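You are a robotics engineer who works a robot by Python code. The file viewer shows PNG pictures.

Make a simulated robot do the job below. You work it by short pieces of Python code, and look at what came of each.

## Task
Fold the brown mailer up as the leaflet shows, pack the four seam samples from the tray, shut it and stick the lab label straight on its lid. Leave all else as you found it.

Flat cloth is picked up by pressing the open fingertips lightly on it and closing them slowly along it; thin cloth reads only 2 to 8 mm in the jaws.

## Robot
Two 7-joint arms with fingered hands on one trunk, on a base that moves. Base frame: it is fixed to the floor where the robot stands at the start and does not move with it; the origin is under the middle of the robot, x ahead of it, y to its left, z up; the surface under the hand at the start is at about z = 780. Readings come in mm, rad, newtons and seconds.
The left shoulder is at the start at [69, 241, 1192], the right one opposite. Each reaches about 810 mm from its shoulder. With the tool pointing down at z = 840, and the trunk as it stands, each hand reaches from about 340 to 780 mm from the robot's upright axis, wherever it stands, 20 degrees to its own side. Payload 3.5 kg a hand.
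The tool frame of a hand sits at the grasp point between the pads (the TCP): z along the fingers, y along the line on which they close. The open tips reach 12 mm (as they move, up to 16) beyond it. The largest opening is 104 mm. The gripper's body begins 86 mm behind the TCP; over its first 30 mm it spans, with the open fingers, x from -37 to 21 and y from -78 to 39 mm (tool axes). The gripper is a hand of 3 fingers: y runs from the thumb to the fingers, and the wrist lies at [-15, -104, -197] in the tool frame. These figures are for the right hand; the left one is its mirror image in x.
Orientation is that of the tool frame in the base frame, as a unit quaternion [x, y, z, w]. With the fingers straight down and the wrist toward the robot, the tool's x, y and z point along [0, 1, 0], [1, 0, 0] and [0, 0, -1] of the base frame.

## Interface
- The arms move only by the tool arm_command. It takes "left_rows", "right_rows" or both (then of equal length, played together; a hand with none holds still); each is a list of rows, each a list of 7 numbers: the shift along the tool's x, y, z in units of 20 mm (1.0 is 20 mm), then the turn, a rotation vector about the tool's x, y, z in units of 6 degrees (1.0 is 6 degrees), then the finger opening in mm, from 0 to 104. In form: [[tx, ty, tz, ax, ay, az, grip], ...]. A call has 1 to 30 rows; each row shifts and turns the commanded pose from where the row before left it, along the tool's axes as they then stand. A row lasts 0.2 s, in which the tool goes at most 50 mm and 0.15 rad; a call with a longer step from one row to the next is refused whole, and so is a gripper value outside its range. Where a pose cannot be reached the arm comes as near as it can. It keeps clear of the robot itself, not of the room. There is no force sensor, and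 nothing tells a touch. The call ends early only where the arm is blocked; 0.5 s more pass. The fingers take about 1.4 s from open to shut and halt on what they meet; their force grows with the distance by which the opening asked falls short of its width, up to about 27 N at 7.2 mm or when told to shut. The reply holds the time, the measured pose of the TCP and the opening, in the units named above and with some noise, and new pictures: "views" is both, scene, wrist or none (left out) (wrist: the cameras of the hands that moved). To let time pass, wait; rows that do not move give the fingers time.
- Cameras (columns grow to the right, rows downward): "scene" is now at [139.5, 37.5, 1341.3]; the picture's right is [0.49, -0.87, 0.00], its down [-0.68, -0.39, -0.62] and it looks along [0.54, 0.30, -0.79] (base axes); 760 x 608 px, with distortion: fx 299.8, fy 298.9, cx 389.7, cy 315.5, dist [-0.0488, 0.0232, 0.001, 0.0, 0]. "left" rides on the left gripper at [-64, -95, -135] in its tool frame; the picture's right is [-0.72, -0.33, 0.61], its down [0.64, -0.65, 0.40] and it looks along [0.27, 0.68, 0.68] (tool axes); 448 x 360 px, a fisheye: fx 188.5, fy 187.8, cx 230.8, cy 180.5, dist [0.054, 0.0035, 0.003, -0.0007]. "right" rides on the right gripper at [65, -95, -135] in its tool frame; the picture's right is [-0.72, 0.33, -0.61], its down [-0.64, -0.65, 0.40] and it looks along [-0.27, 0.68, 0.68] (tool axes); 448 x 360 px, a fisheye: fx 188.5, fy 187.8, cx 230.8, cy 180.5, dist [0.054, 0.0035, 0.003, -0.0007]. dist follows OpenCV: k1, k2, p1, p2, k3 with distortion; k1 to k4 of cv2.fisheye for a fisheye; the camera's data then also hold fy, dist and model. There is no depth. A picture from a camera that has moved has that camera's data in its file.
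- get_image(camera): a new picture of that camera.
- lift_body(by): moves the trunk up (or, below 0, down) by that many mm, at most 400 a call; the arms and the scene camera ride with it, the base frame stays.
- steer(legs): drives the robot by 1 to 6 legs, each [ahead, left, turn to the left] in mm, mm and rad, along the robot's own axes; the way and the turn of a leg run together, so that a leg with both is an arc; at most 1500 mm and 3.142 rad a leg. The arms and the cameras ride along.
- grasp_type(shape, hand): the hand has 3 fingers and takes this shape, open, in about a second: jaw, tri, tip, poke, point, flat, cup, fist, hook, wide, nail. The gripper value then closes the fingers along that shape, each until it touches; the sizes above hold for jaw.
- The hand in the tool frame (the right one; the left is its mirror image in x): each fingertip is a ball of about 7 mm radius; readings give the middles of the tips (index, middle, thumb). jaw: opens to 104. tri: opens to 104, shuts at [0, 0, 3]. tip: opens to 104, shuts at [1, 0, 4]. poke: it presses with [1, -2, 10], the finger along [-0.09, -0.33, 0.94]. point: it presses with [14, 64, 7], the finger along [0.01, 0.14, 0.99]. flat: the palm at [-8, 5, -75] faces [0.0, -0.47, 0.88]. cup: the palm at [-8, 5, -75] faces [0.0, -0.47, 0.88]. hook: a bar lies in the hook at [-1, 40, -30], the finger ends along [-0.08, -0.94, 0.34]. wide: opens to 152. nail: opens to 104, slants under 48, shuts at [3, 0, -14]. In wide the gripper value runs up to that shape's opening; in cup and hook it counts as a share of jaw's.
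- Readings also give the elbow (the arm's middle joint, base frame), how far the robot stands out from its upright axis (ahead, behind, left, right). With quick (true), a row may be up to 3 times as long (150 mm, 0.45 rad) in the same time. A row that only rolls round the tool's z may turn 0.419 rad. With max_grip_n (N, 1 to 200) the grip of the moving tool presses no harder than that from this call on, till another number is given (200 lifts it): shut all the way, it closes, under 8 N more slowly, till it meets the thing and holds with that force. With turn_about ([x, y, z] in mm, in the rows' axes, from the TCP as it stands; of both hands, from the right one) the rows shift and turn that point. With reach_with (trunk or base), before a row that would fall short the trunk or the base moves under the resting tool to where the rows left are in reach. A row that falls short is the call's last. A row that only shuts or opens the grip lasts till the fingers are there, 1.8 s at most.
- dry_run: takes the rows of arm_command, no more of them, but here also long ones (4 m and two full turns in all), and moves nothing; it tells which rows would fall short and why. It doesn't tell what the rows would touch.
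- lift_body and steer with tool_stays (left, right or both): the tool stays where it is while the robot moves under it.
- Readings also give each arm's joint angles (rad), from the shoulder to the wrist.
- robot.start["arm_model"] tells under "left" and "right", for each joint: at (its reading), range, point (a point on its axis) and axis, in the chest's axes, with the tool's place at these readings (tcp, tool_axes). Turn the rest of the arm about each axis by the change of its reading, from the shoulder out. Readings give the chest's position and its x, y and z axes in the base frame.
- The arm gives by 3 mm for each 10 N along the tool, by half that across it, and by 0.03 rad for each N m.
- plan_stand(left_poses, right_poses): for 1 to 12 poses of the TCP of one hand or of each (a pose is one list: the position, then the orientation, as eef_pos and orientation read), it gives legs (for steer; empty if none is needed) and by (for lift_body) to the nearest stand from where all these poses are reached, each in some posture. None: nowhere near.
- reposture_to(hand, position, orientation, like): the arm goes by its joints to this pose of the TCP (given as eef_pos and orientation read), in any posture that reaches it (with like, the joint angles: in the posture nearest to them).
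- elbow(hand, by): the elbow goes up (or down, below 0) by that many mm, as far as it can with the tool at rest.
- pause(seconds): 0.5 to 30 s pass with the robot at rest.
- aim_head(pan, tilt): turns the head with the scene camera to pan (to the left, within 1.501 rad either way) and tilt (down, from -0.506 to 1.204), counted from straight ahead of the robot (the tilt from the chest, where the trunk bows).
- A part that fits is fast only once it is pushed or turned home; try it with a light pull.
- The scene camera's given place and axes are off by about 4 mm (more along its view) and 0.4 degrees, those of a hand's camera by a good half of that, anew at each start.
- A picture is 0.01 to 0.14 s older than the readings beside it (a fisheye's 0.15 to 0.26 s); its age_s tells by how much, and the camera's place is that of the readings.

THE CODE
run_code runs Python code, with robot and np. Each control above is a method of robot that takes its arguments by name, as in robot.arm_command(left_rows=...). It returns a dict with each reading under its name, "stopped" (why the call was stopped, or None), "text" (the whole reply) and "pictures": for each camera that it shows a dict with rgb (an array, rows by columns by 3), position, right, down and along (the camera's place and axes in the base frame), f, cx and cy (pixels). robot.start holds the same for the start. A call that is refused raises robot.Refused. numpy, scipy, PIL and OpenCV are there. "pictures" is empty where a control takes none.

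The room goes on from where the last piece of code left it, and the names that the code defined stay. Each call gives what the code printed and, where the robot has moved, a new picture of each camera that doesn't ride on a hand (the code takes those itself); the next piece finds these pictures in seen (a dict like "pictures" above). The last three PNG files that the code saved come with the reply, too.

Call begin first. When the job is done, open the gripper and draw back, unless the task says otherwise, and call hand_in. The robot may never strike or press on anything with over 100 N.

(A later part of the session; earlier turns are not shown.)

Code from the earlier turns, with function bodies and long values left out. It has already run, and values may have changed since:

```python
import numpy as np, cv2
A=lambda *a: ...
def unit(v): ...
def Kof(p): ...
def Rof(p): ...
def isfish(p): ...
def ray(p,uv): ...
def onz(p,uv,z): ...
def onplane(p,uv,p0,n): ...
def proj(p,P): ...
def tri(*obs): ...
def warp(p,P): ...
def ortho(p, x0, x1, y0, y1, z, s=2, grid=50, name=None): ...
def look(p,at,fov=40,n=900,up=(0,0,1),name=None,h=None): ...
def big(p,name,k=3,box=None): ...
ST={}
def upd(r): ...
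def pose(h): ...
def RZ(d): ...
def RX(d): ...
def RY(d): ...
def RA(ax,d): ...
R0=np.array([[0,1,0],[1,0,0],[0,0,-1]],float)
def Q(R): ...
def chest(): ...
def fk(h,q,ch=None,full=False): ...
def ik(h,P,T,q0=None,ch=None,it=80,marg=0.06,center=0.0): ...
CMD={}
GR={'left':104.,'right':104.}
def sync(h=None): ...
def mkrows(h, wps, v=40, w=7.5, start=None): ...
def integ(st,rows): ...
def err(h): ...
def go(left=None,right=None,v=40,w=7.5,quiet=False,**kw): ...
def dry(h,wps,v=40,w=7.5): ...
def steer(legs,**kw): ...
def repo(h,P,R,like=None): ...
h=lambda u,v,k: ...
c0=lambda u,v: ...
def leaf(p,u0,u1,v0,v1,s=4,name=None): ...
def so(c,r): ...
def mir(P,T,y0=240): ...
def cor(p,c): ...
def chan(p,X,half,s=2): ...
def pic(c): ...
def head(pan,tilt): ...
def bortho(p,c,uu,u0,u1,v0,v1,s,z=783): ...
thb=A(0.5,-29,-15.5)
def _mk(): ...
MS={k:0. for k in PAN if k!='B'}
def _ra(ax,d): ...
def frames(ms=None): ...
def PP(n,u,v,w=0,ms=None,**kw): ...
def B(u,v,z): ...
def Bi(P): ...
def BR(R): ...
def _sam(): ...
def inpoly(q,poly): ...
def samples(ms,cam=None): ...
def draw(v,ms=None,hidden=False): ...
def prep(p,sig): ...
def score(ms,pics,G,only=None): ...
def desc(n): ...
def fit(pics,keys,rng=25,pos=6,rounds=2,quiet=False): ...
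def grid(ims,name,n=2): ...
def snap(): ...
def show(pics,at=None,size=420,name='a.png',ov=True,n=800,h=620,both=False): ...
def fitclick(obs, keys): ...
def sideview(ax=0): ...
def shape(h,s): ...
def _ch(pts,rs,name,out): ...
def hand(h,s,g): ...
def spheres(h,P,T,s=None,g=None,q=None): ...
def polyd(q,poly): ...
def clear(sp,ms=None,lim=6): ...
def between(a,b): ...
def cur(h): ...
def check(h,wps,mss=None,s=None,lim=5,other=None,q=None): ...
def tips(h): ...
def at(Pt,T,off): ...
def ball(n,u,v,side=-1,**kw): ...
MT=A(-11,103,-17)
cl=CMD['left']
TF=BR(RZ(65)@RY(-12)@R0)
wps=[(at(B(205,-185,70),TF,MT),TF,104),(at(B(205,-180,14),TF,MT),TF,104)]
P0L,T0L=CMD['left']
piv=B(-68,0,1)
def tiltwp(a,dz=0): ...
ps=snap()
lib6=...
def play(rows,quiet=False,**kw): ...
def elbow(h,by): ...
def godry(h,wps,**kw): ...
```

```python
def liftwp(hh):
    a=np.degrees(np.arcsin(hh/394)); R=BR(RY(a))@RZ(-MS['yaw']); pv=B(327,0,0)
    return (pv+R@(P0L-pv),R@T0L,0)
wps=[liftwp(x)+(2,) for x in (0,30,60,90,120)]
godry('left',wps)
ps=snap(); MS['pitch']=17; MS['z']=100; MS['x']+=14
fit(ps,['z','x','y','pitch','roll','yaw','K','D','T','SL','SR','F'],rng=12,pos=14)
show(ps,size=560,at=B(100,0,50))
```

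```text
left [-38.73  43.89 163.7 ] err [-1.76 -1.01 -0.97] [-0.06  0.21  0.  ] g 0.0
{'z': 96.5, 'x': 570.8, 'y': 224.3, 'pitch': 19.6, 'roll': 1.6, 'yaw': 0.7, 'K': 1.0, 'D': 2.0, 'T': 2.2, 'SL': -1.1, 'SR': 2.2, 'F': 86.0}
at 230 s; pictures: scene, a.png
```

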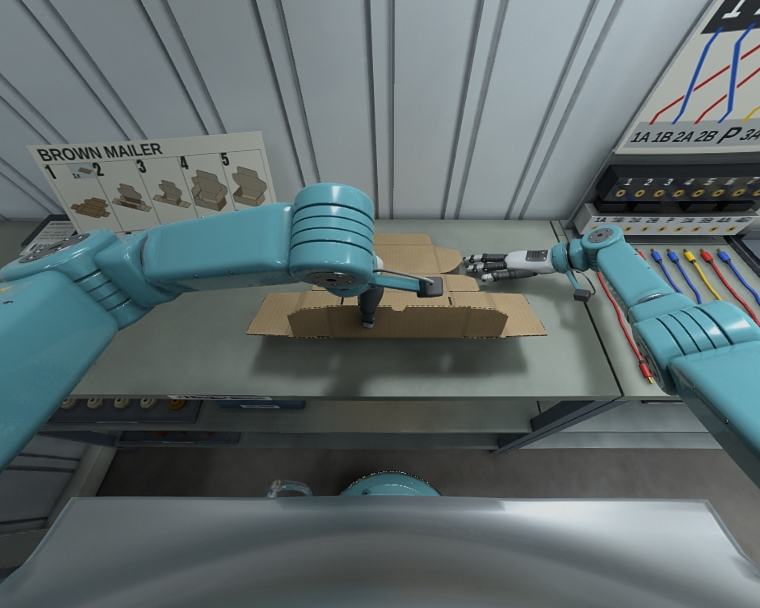

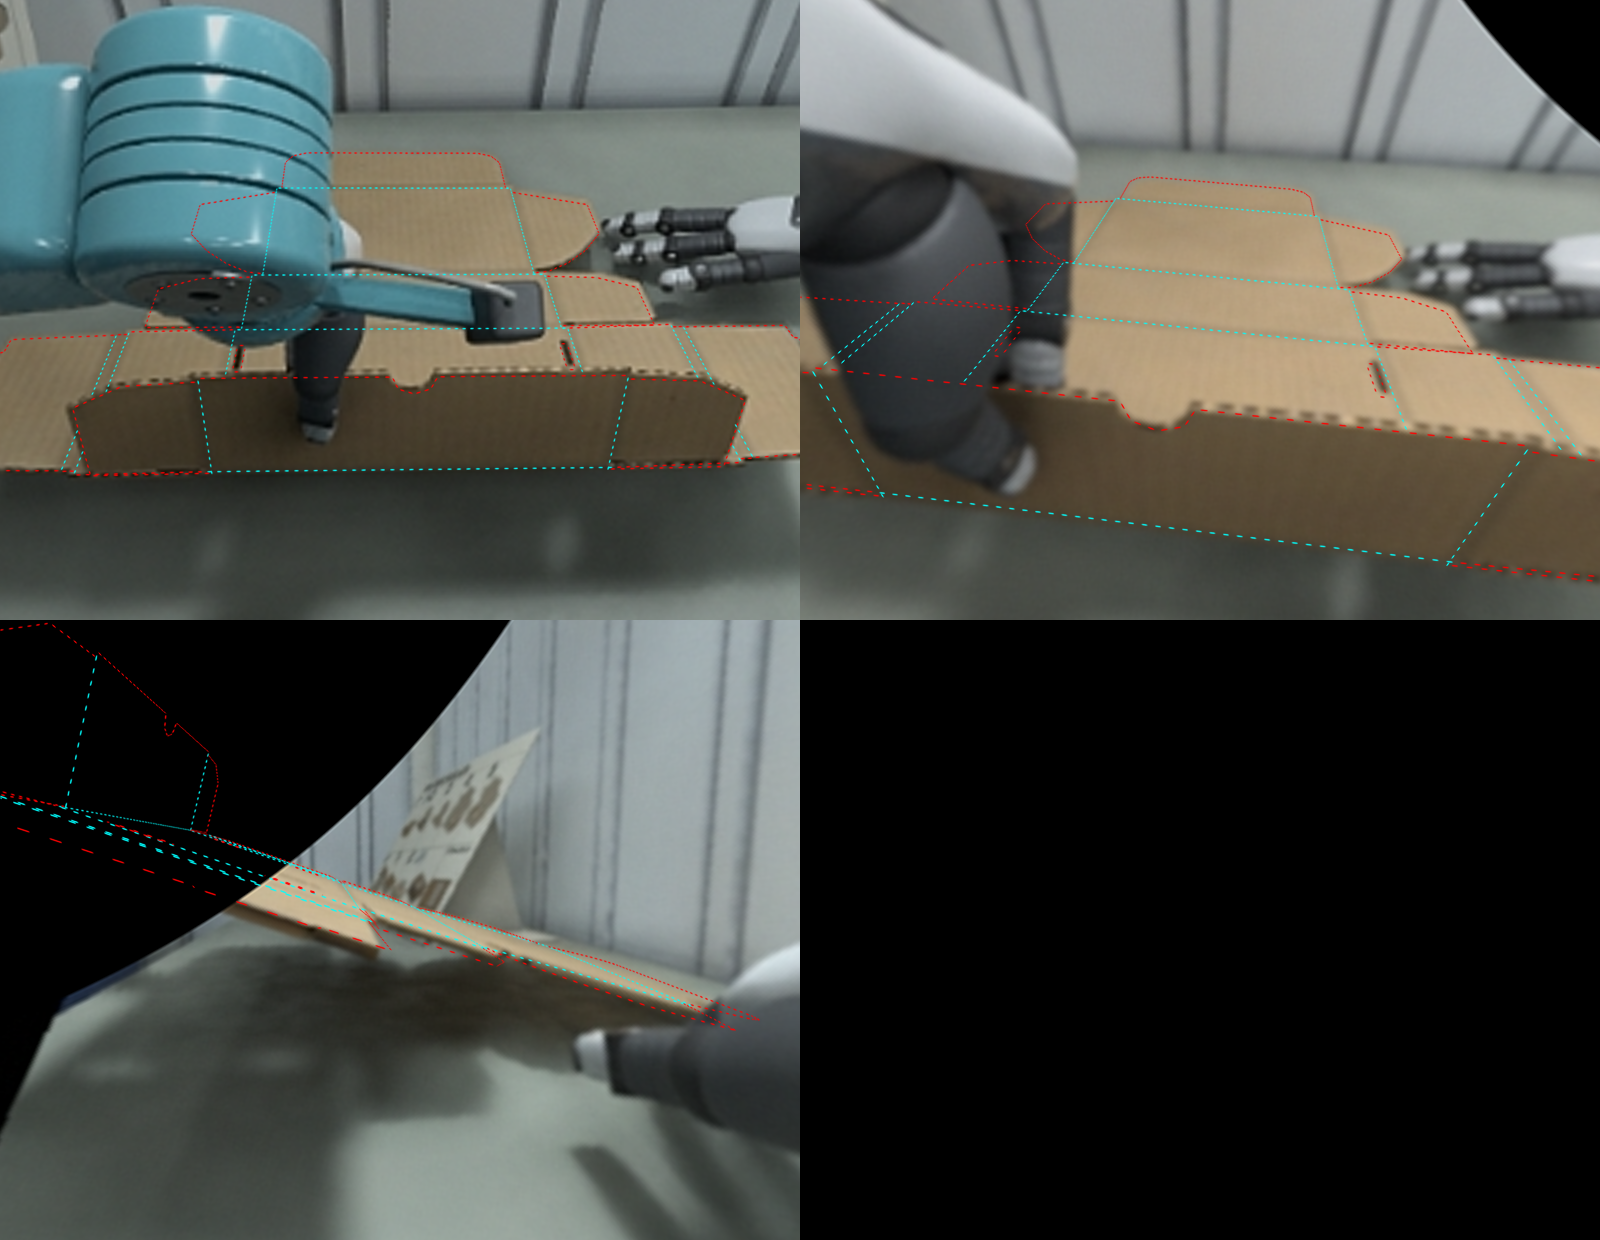

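```python
lifted=dict(MS); FLAT=dict(x=559.4,y=224.0,yaw=1.1,z=0,pitch=0,roll=0,K=0,D=0,T=0,SL=0,SR=0,F=84.5)
MS.update(FLAT)
godry('left',[liftwp(x)+(2,) for x in (140,165)])
wpsR=[(at(B(203,-150,12),TF,MT),TF,104),(at(B(203,-120,12),TF,MT),TF,104)]
ps=snap(); MS.update(lifted); MS.update(pitch=26.5,z=133,x=585)
fit(ps,['z','x','y','pitch','roll','yaw','K','D','T'],rng=6,pos=10)
check('right',wpsR,lim=15)
show(ps,size=560,at=B(100,0,50))
```

```text
left [-15.44  45.1  205.5 ] err [-1.42  0.13 -2.42] [-0.16 -0.18  0.02] g 0.0
{'z': 137.0, 'x': 584.0, 'y': 224.5, 'pitch': 26.0, 'roll': 1.3, 'yaw': 0.6, 'K': 0.4, 'D': 1.7, 'T': 0.4}
0  {'mtip-table': 4.7, 'itip-table': 5.6, 'index-table': 12.8} (283.7, 'forearm', 'cam')
1  {'middle-WR': 7.0, 'mtip-table': 4.7, 'itip-table': 5.6, 'index-table': 12.8} (273.3, 'ttip', 'itip')
at 232 s; pictures: scene, a.png
```

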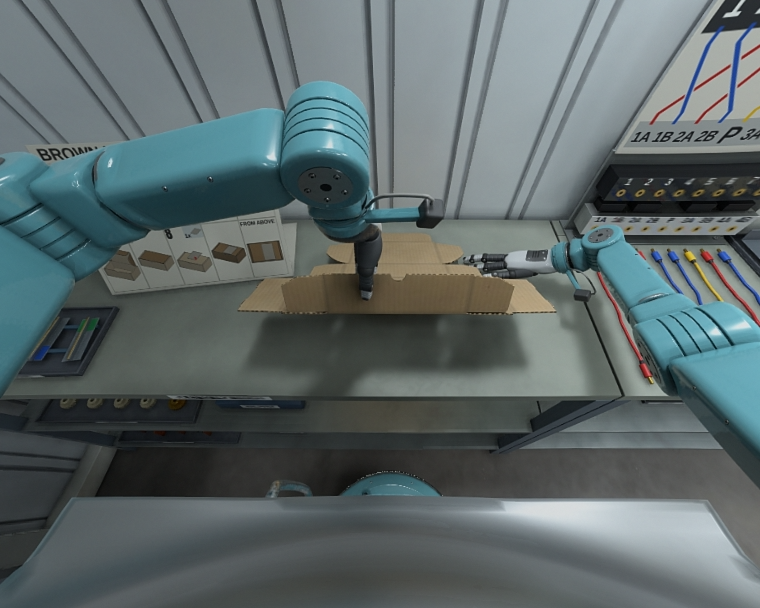

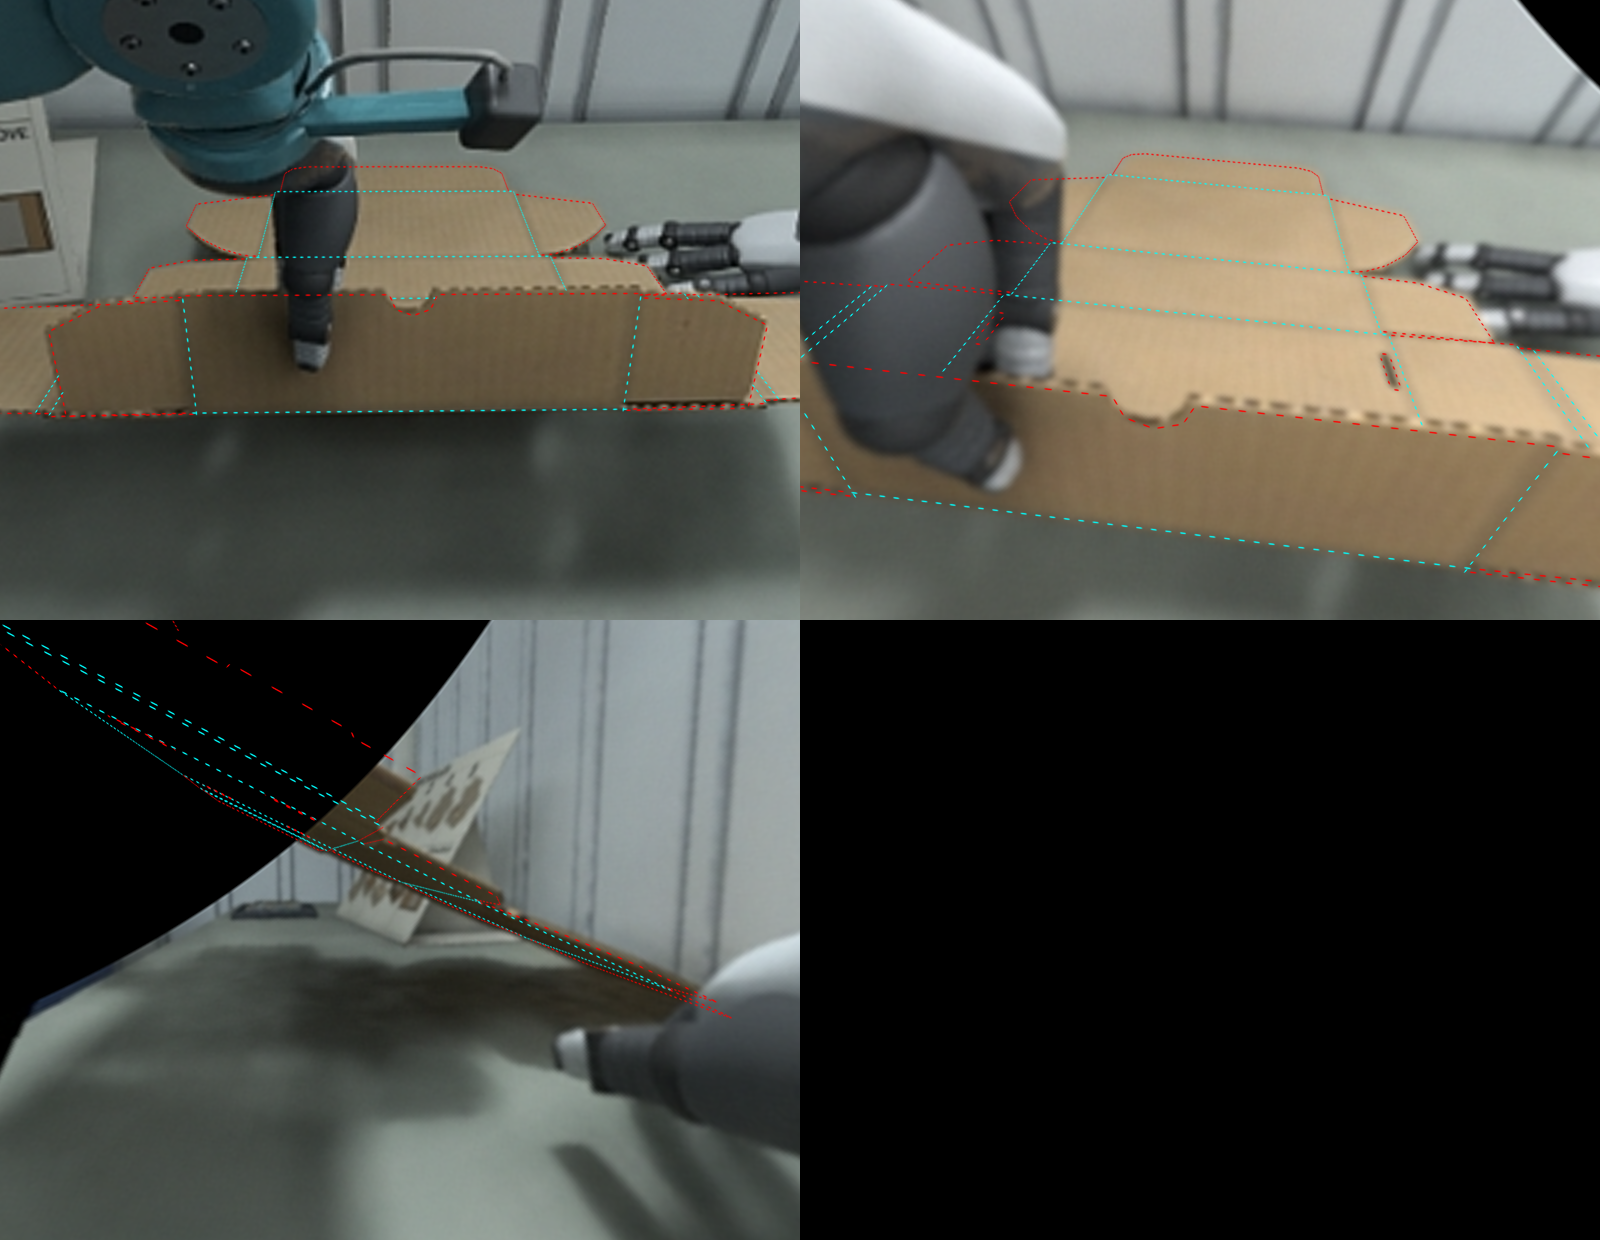

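```python
go(right=wpsR,v=15)
MS.update(FLAT)
wl=[liftwp(x)+(2,) for x in (130,90,60,30,10)]+[(P0L+A(-2,0,-1),T0L,0,2)]
godry('left',wl)
go(left=(None,None,30),max_grip_n=200)
go(left=[(P0L+A(0,0,90),T0L,30)])
ps=snap(); MS.update(pitch=-8,z=9); fit(ps,['z','x','y','pitch','roll','yaw','K','D','WR','F'],rng=8,pos=8)
show(ps,size=560,at=B(80,0,30))
```

```text
right [ 130.9  -203.95  -26.2 ] err [ 0.54 -0.73 -0.16] [-0.26  0.15  0.04] g 0.1
left [-72.42  46.6   43.9 ] err [-0.7  1.6 -1.1] [0.4  0.08 0.02] g 0.0
left [-72.32  46.7   43.9 ] err [-0.6  1.7 -1.1] [ 0.24 -0.08  0.09] g 29.5
left [-69.57  44.14 134.1 ] err [ 0.2 -0.8 -1.9] [ 0.24 -0.08  0.09] g 29.5
{'z': 17.9, 'x': 563.2, 'y': 226.3, 'pitch': -7.9, 'roll': 0.0, 'yaw': 4.9, 'K': 3.3, 'D': -2.4, 'WR': 0.6, 'F': 92.7}
at 240 s; pictures: scene, a.png
```

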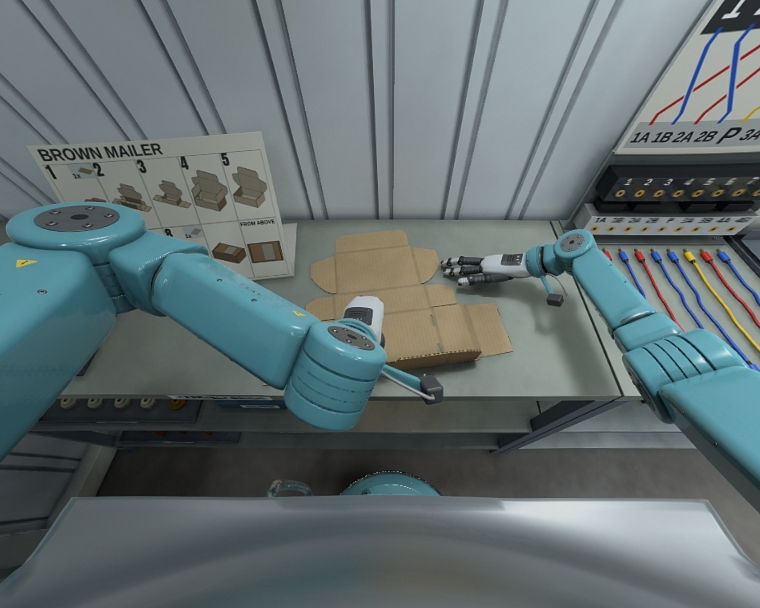

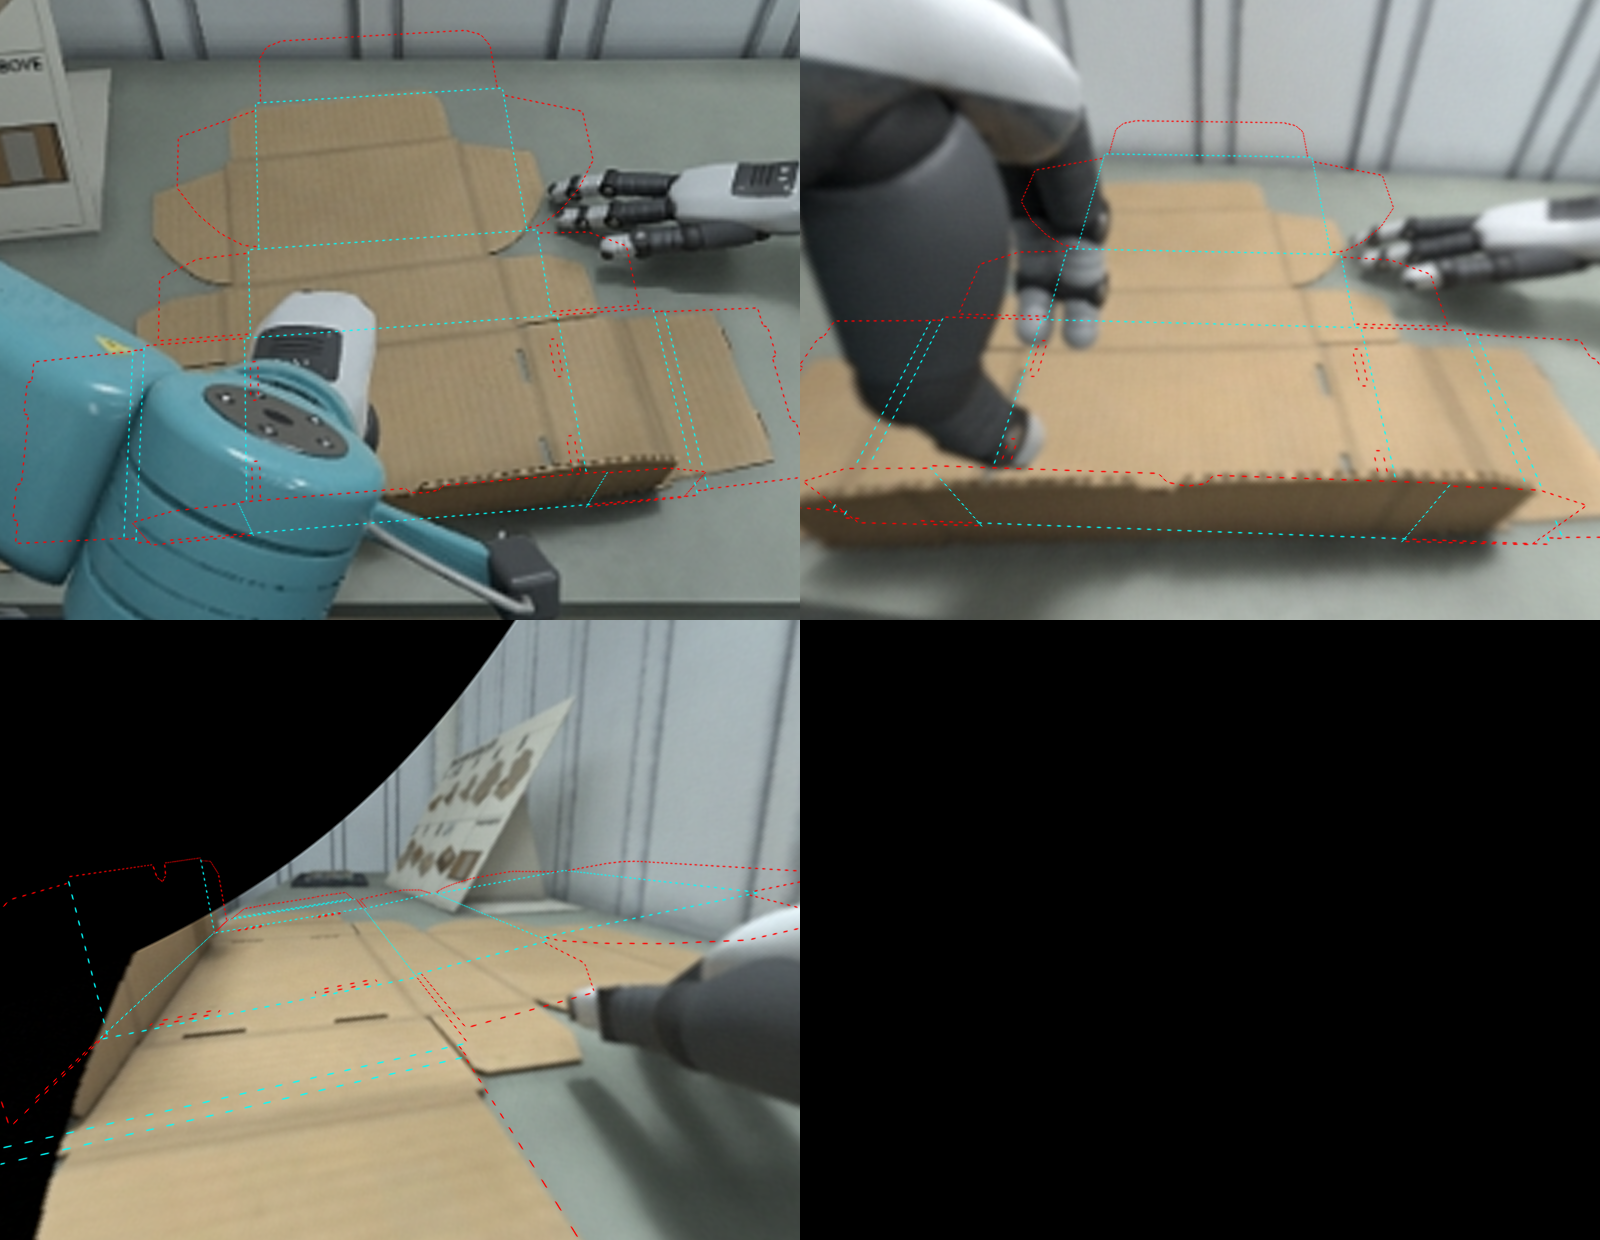

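```python
MS.update(FLAT); MS.update(WR=0,x=560,y=240,yaw=6)
fit(ps,['y','yaw','x'],pos=14); fit(ps,['y','yaw','x','F'],rng=8,pos=4)
go(right=[(CMD['right'][0]+A(-20,-30,90),None)])
shape('right','nail'); go(right=(None,None,40)); go(right=(None,None,40))
TH=BR(RZ(-35)@R0)
wl=[(B(120,40,130),TH,0),(B(195,10,40),TH,0),(B(195,10,18),TH,0)]
check('left',wl); godry('left',wl); go(left=(B(195,10,10.5),TH,0,2))
TN=BR(RZ(58)@RY(-6)@R0); nrm=A(-0.53,-0.85,0)
E=A(183,-150.4,0)
wr=[(at(B(*(E+nrm*18+A(0,0,60))),TN,thb),TN,40),(at(B(*(E+nrm*18+A(0,0,16))),TN,thb),TN,40)]
check('right',wr); godry('right',wr)
ps=snap(); fit(ps,['y','yaw','x'],pos=3); show(ps,size=400,at=B(170,-80,10))
```

```text
{'y': 243.5, 'yaw': 8.4, 'x': 563.6}
{'y': 239.9, 'yaw': 8.5, 'x': 563.9, 'F': 84.2}
right [  95.98 -264.42   65.4 ] err [ 1.54 -0.03  1.44] [-0.19 -0.1   0.02] g 0.1
right nail 97.3 [[0.9, 56.4, 2.9], [-8.6, -3.7, -44.6], [9.4, -52.4, 3.7]]
right [  95.72 -264.79   65.2 ] err [ 1.34 -0.43  1.24] [-0.17  0.01  0.04] g 39.4
right [  95.72 -264.79   65.2 ] err [ 1.34 -0.43  1.24] [-0.17  0.01  0.04] g 39.9
0  {} (235.5, 'index', 'index')
1  {} (210.2, 'palm', 'index')
2  {'ttip-D': 4.5, 'itip-D': 3.5, 'mtip-D': 4.5} (210.4, 'palm', 'index')
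left [194.33   9.41  18.2 ] err [-0.57 -0.69  0.2 ] [ 0.16 -0.04  0.06] g 0.2
left [195.96   7.44  14.6 ] err [ 1.33 -2.39  4.1 ] [-0.17 -0.38  0.06] g 0.2
0  {} (59.8, 'index', 'palm')
1  {} (67.7, 'index', 'index')
right [ 188.5  -141.91    3.2 ] err [-1.25 -1.98 -0.42] [ 0.08 -0.05 -0.24] g 40.3
{'y': 243.1, 'yaw': 8.4, 'x': 563.6}
at 250 s; pictures: scene, a.png
```

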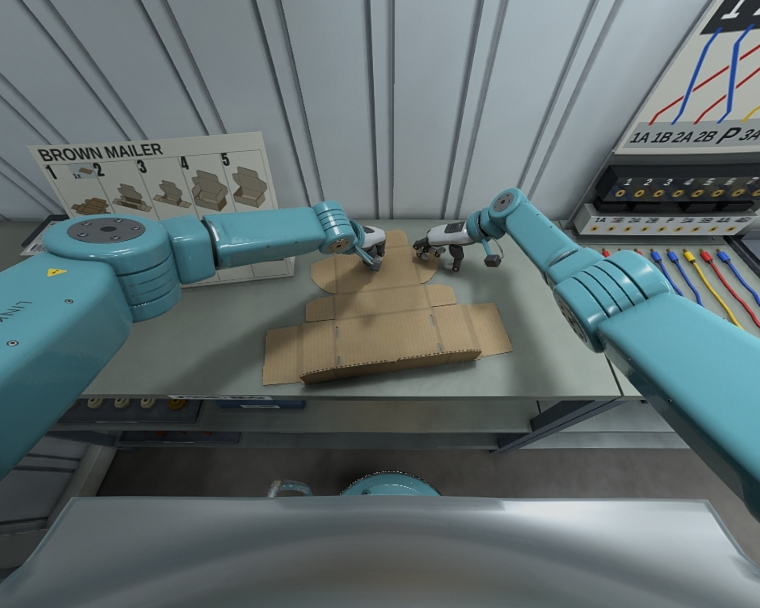

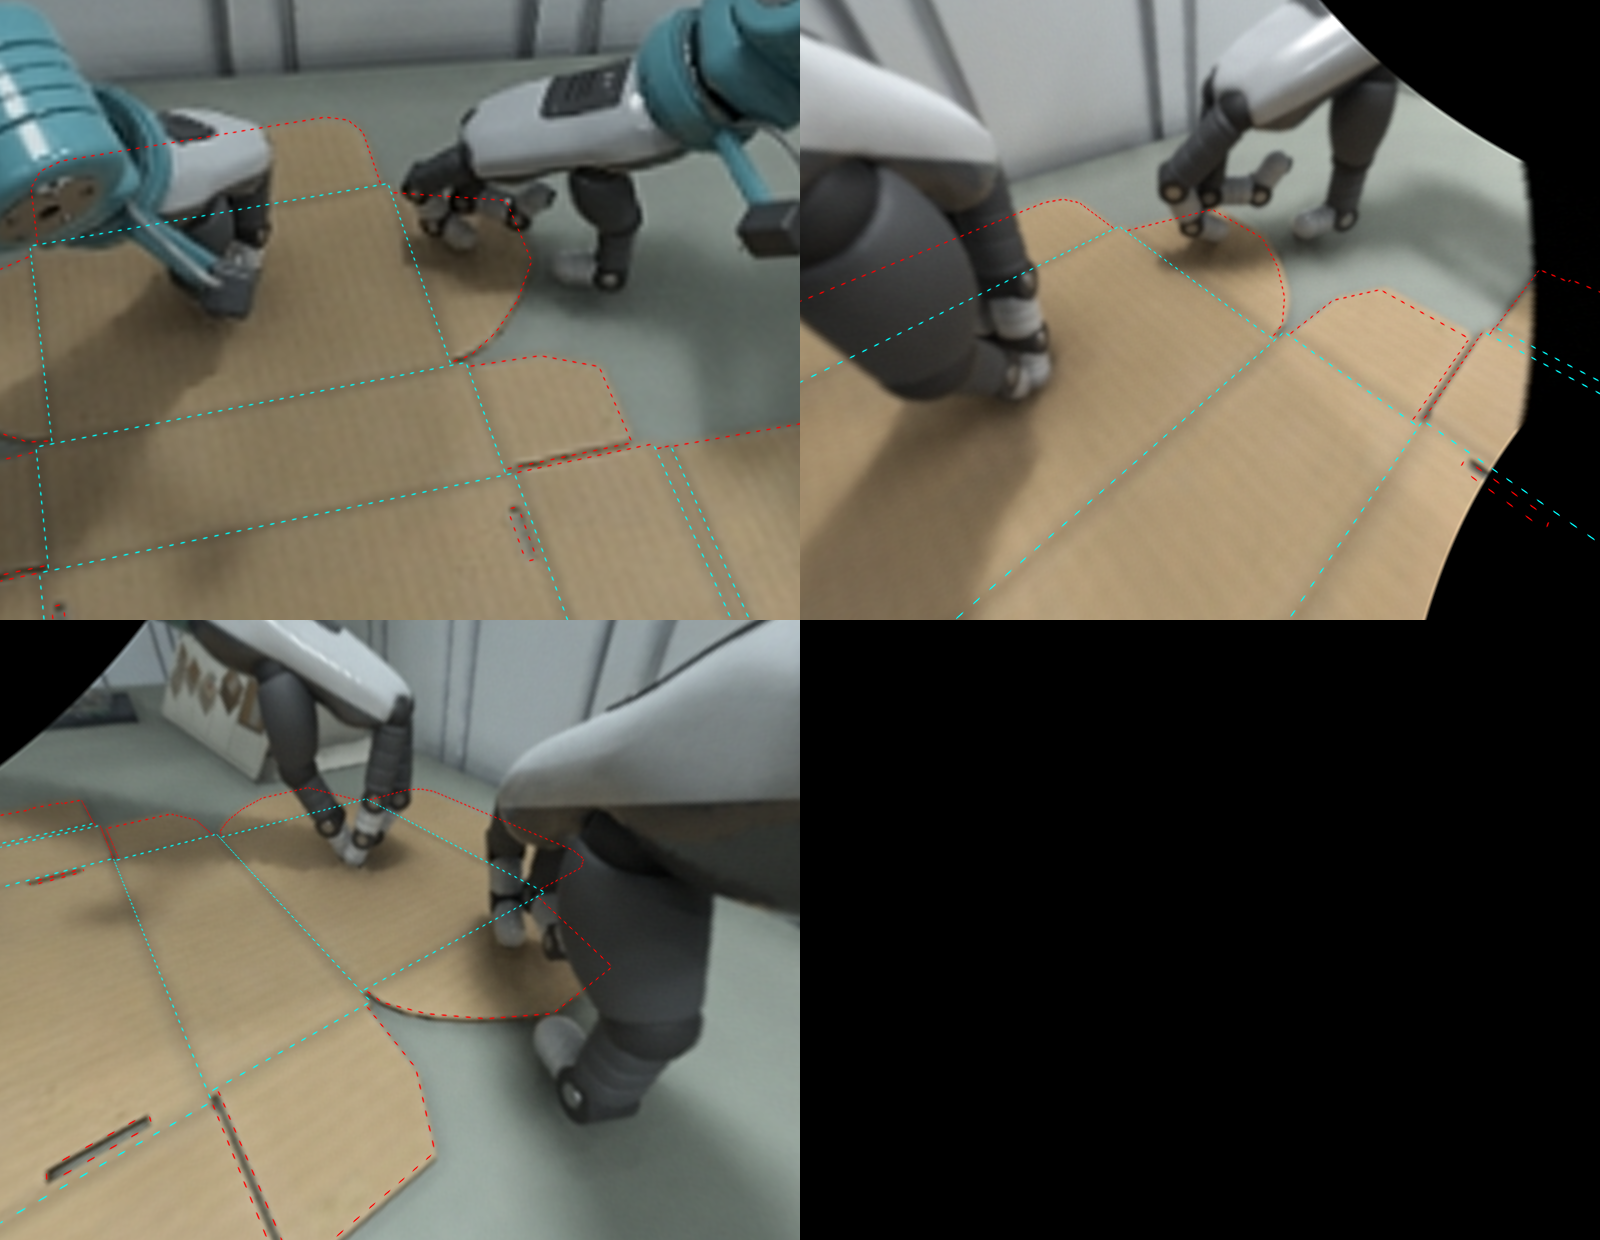

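```python
MS['y']=240.5
print(ST['right_fingertips'])
thb=A(ST['right_fingertips'][2])
go(right=[(at(B(*(E+nrm*14+A(0,0,5.5))),TN,thb),TN,40,2)]); print(Bi(tips('right'))[2])
go(right=[(at(B(*(E+nrm*2+A(0,0,6))),TN,thb),TN,40,4)]); print(Bi(tips('right'))[2],E)
def edgearc(n,E,nrm,a,push=2,up=5,**kw):
    R,t=frames({**MS,**kw,n:a})[n]
    return R@(E+nrm*push)+t+A(0,0,up)
wps=[(at(edgearc('WR',E,nrm,a),TN,thb),TN,40,1) for a in (3,6,10,14,18,22)]
go(right=wps); print(Bi(tips('right'))[2])
ps=snap(); MS['WR']=20; fit(ps,['WR']); show(ps,size=300,at=B(170,-120,10))
```

```text
[[1.7, 27.0, -14.1], [-9.6, -4.0, -47.4], [0.9, -27.6, -14.5]]
right [ 189.92 -139.11   -2.7 ] err [-1.57 -1.17  3.34] [ 0.15 -0.29 -0.25] g 40.3
[ 173.69 -163.18    8.7 ]
NOTE ['right hand out of reach, approached as far as the arm can: row 2 (row 2: the arm is stretched; short by 4.0 mm and 0.0 rad)']
STOPPED None
right [772.7 133.3 778.6] err [-5.47 -9.59  4.14] [ 0.06 -0.17 -0.13] [ 1.2   0.05 -0.65  0.27  1.39 -1.   -1.39]
Traceback (most recent call last):
  File "code44", line 6, in <module>
    go(right=[(at(B(*(E+nrm*2+A(0,0,6))),TN,thb),TN,40,4)]); print(Bi(tips('right'))[2],E)
    ~~^^^^^^^^^^^^^^^^^^^^^^^^^^^^^^^^^^^^^^^^^^^^^^^^^^^^^
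RuntimeError: stopped
at 251 s; pictures: scene
```

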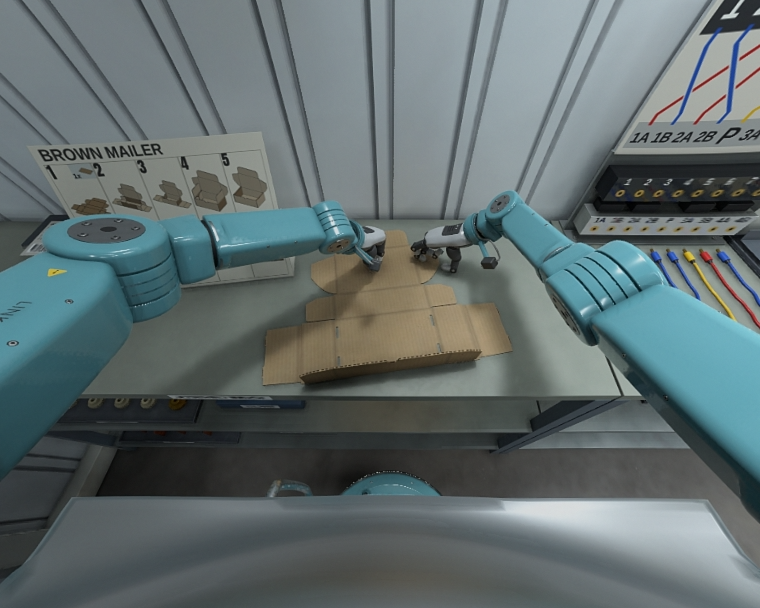

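```python
go(left=(CMD['left'][0]+A(0,0,30),None),right=(CMD['right'][0]+A(-8,-8,30),None))
r=upd(robot.lift_body(by=-70,tool_stays='both')); sync(); print(r['text'])
```

```text
left [196.3    9.86  39.2 ] err [ 1.03  0.21 -1.3 ] [-0.04 -0.16  0.06] g 0.2
right [ 182.39 -144.87   27.  ] err [ 0.5 -1.4 -1.6] [-0.11  0.03 -0.11] g 40.3
time: 253.6
left_eef_pos: [755.4, 278.2, 820.3]
left_orientation: [0.85, 0.527, 0.001, 0.0]
left_grip_width: 0.2
left_shape: jaw
left_fingertips: [[-5.3, 2.7, 3.2], [9.0, -0.3, 2.6], [0.2, -2.3, 0.2]]
left_joint angles: [1.648, 0.377, -1.735, 1.428, 1.004, -0.853, 0.84]
left_elbow: [514.7, 562.3, 1079.8]
right_eef_pos: [764.2, 124.4, 807.2]
right_orientation: [0.205, 0.977, 0.052, 0.012]
right_grip_width: 40.3
right_shape: nail
right_fingertips: [[1.7, 27.0, -14.1], [-9.6, -4.0, -47.4], [0.9, -27.6, -14.5]]
right_joint angles: [1.117, 0.36, -0.714, 1.133, 1.279, -1.189, -0.791]
right_elbow: [468.5, -91.6, 965.3]
trunk travel left (down, up): [-220.0, 534.0]
robot x, y, heading: [133.6, 239.0, 0.002]
stands out: [669.0, 240.0, 394.0, 405.0]
chest position: [204.1, 236.7, 1125.7]
chest axes: [[0.9799, -0.0012, -0.1997], [0.0012, 1.0, 0.0], [0.1997, -0.0002, 0.9799]]
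head pan, tilt: [-0.002, 1.002]
at 254 s; pictures: scene
```

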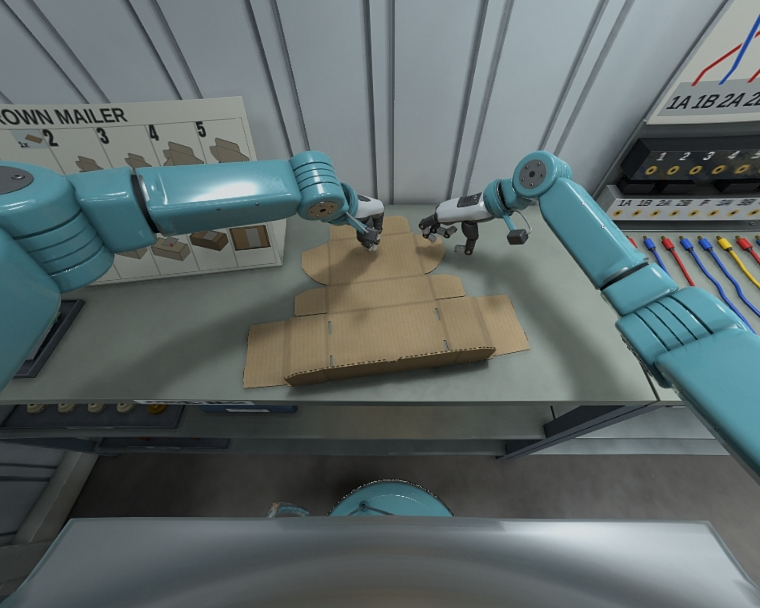

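```python
go(left=[(B(195,10,18),TH,0),(B(195,10,10.5),TH,0,2)],right=[(at(B(*(E+nrm*15+A(0,0,16))),TN,thb),TN,40),(at(B(*(E+nrm*15+A(0,0,5.5))),TN,thb),TN,40,2)]); print(Bi(tips('right'))[2])
go(right=[(at(B(*(E+nrm*2+A(0,0,5.5))),TN,thb),TN,40,4)]); print(Bi(tips('right'))[2],E)
def edgearc(n,E,nrm,a,push=2,up=5,**kw):
    R,t=frames({**MS,**kw,n:a})[n]
    return R@(E+nrm*push)+t+A(0,0,up)
wps=[(at(edgearc('WR',E,nrm,a),TN,thb),TN,40,1) for a in (3,6,10,14,18,22)]
go(right=wps); print(Bi(tips('right'))[2])
ps=snap(); MS['WR']=20; fit(ps,['WR']); show(ps,size=300,at=B(170,-120,10))
```

```text
left [195.63   9.46  12.8 ] err [ 0.71 -0.45  2.3 ] [-0.11 -0.47  0.16] g 0.2
right [ 190.93 -137.74   -3.7 ] err [-0.37  1.25  2.34] [-0.04 -0.04  0.12] g 40.4
[ 174.91 -161.89    7.84]
right [ 197.94 -127.96   -3.5 ] err [-0.07  0.01  2.54] [-0.26  0.01  0.  ] g 41.1
[ 180.14 -153.32    8.25] [ 183.  -150.4    0. ]
right [ 198.24 -123.86   16.5 ] err [0.22 0.14 0.69] [-0.04 -0.05  0.23] g 40.5
[ 182.46 -145.63   28.67]
{'WR': 0.8}
at 258 s; pictures: scene, a.png
```

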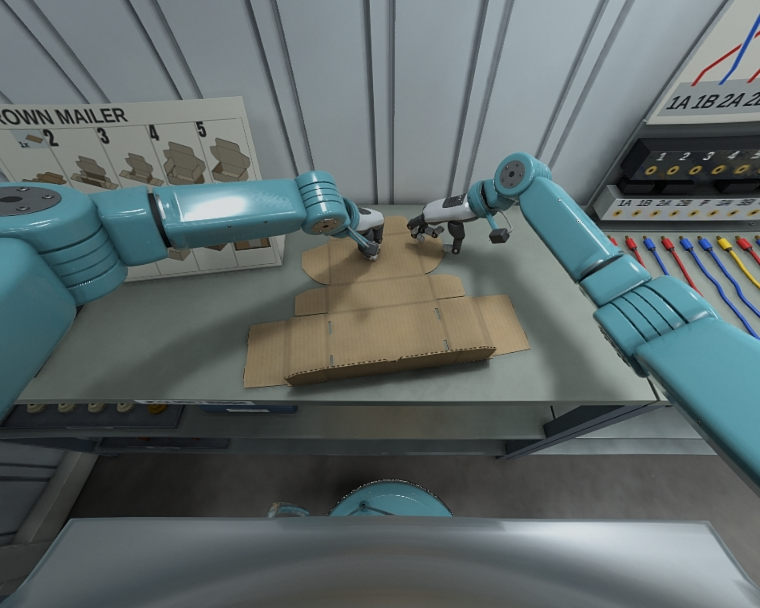

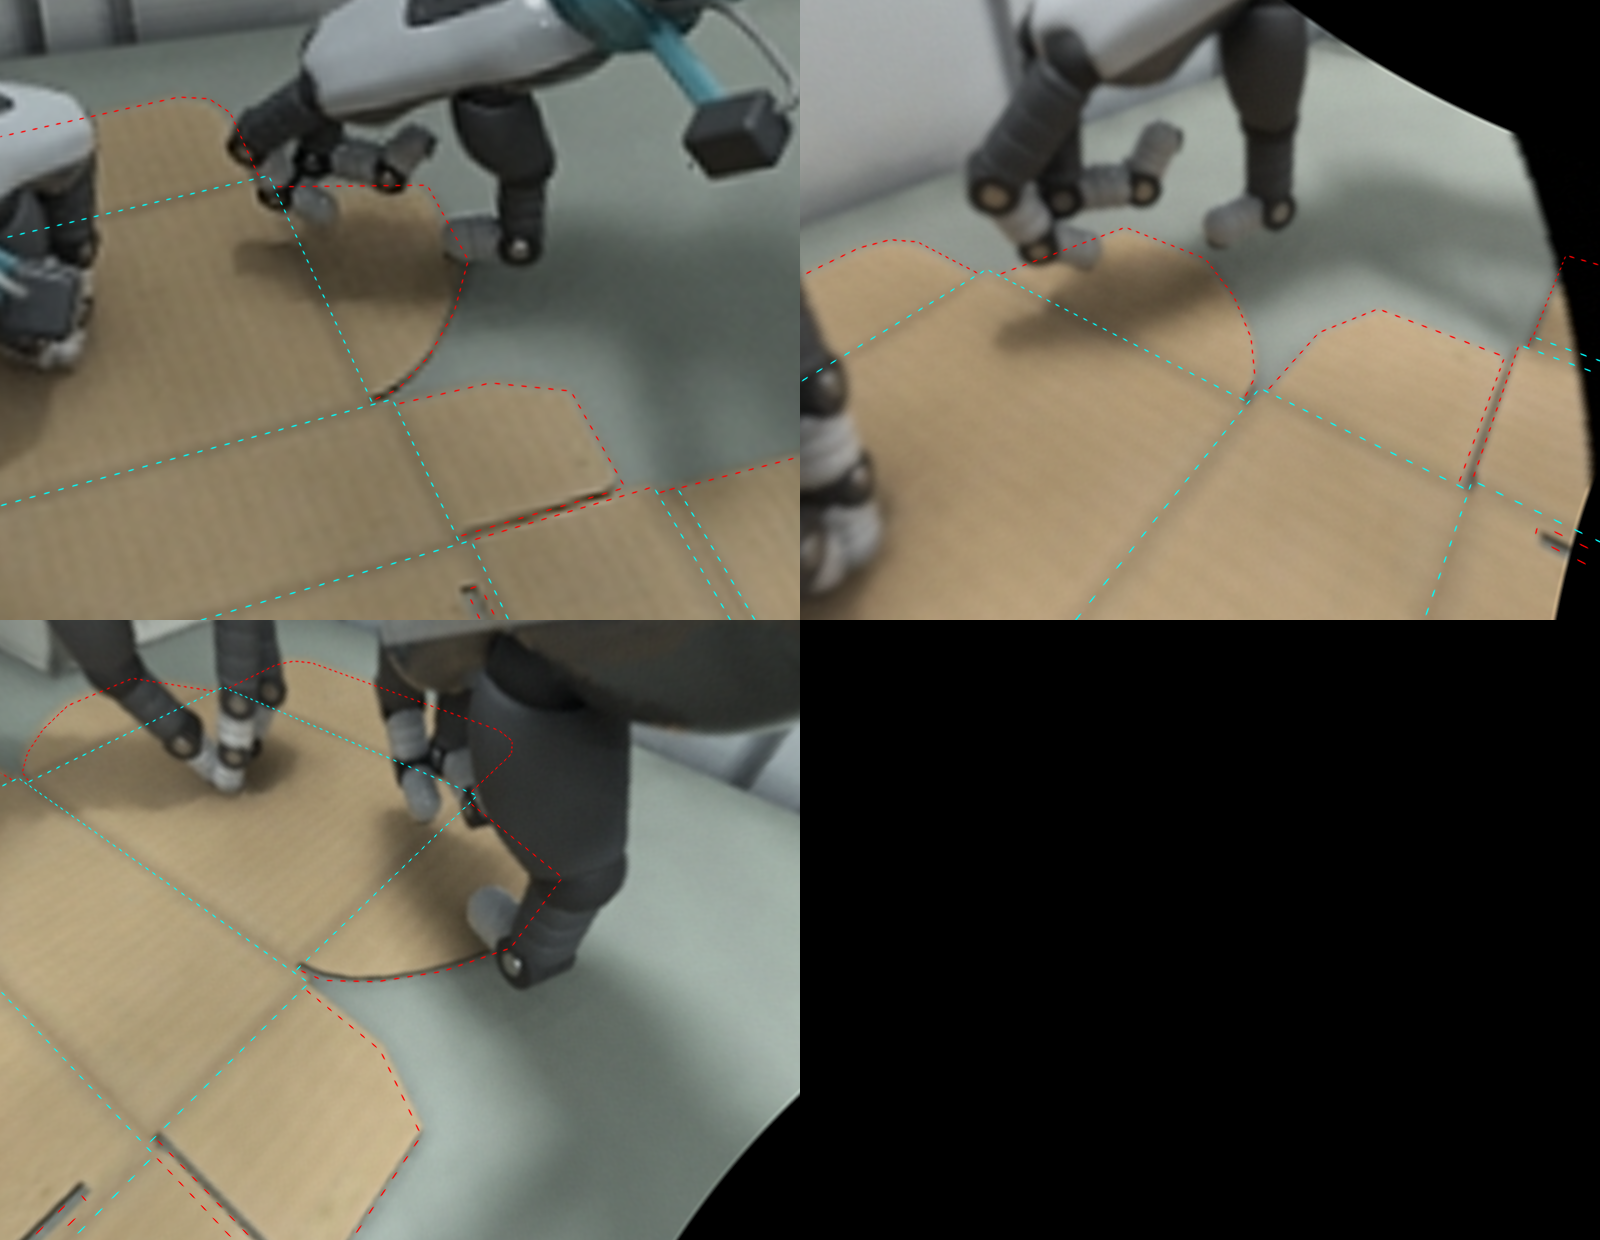

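```python
go(left=[(B(195,10,8.5),TH,0,2)],right=[(at(B(*(E+nrm*15+A(0,0,22))),TN,thb),TN,40),(at(B(*(E+nrm*15+A(0,0,5.5))),TN,thb),TN,40,3)]); print(Bi(tips('right'))[2])
go(right=[(at(B(*(E+nrm*-3+A(0,0,5.5))),TN,thb),TN,40,5)]); print(Bi(tips('right'))[2],E)
wps=[(at(edgearc('WR',E,nrm,a,push=-3),TN,thb),TN,40,1) for a in (3,6,10,14,18,22)]
go(right=wps); print(Bi(tips('right'))[2])
ps=snap(); MS['WR']=20; fit(ps,['WR']); show(ps,size=300,at=B(170,-120,10))
```

```text
left [195.92   9.31  12.7 ] err [ 1.01 -0.55  4.2 ] [-0.31 -0.59  0.16] g 0.2
right [ 191.12 -139.89   -4.1 ] err [ 0.13 -0.85  1.94] [-0.02  0.07  0.24] g 40.4
[ 174.8  -164.3     8.22]
right [ 199.34 -128.07   -3.5 ] err [-0.67 -4.48  2.54] [-0.4  -0.08 -0.  ] g 41.2
[ 181.69 -153.89    7.56] [ 183.  -150.4    0. ]
right [ 199.75 -124.59   14.5 ] err [-0.22 -4.65  0.29] [-0.37  0.04  0.  ] g 40.8
[ 182.18 -146.54   27.51]
{'WR': 22.5}
at 263 s; pictures: scene, a.png
```

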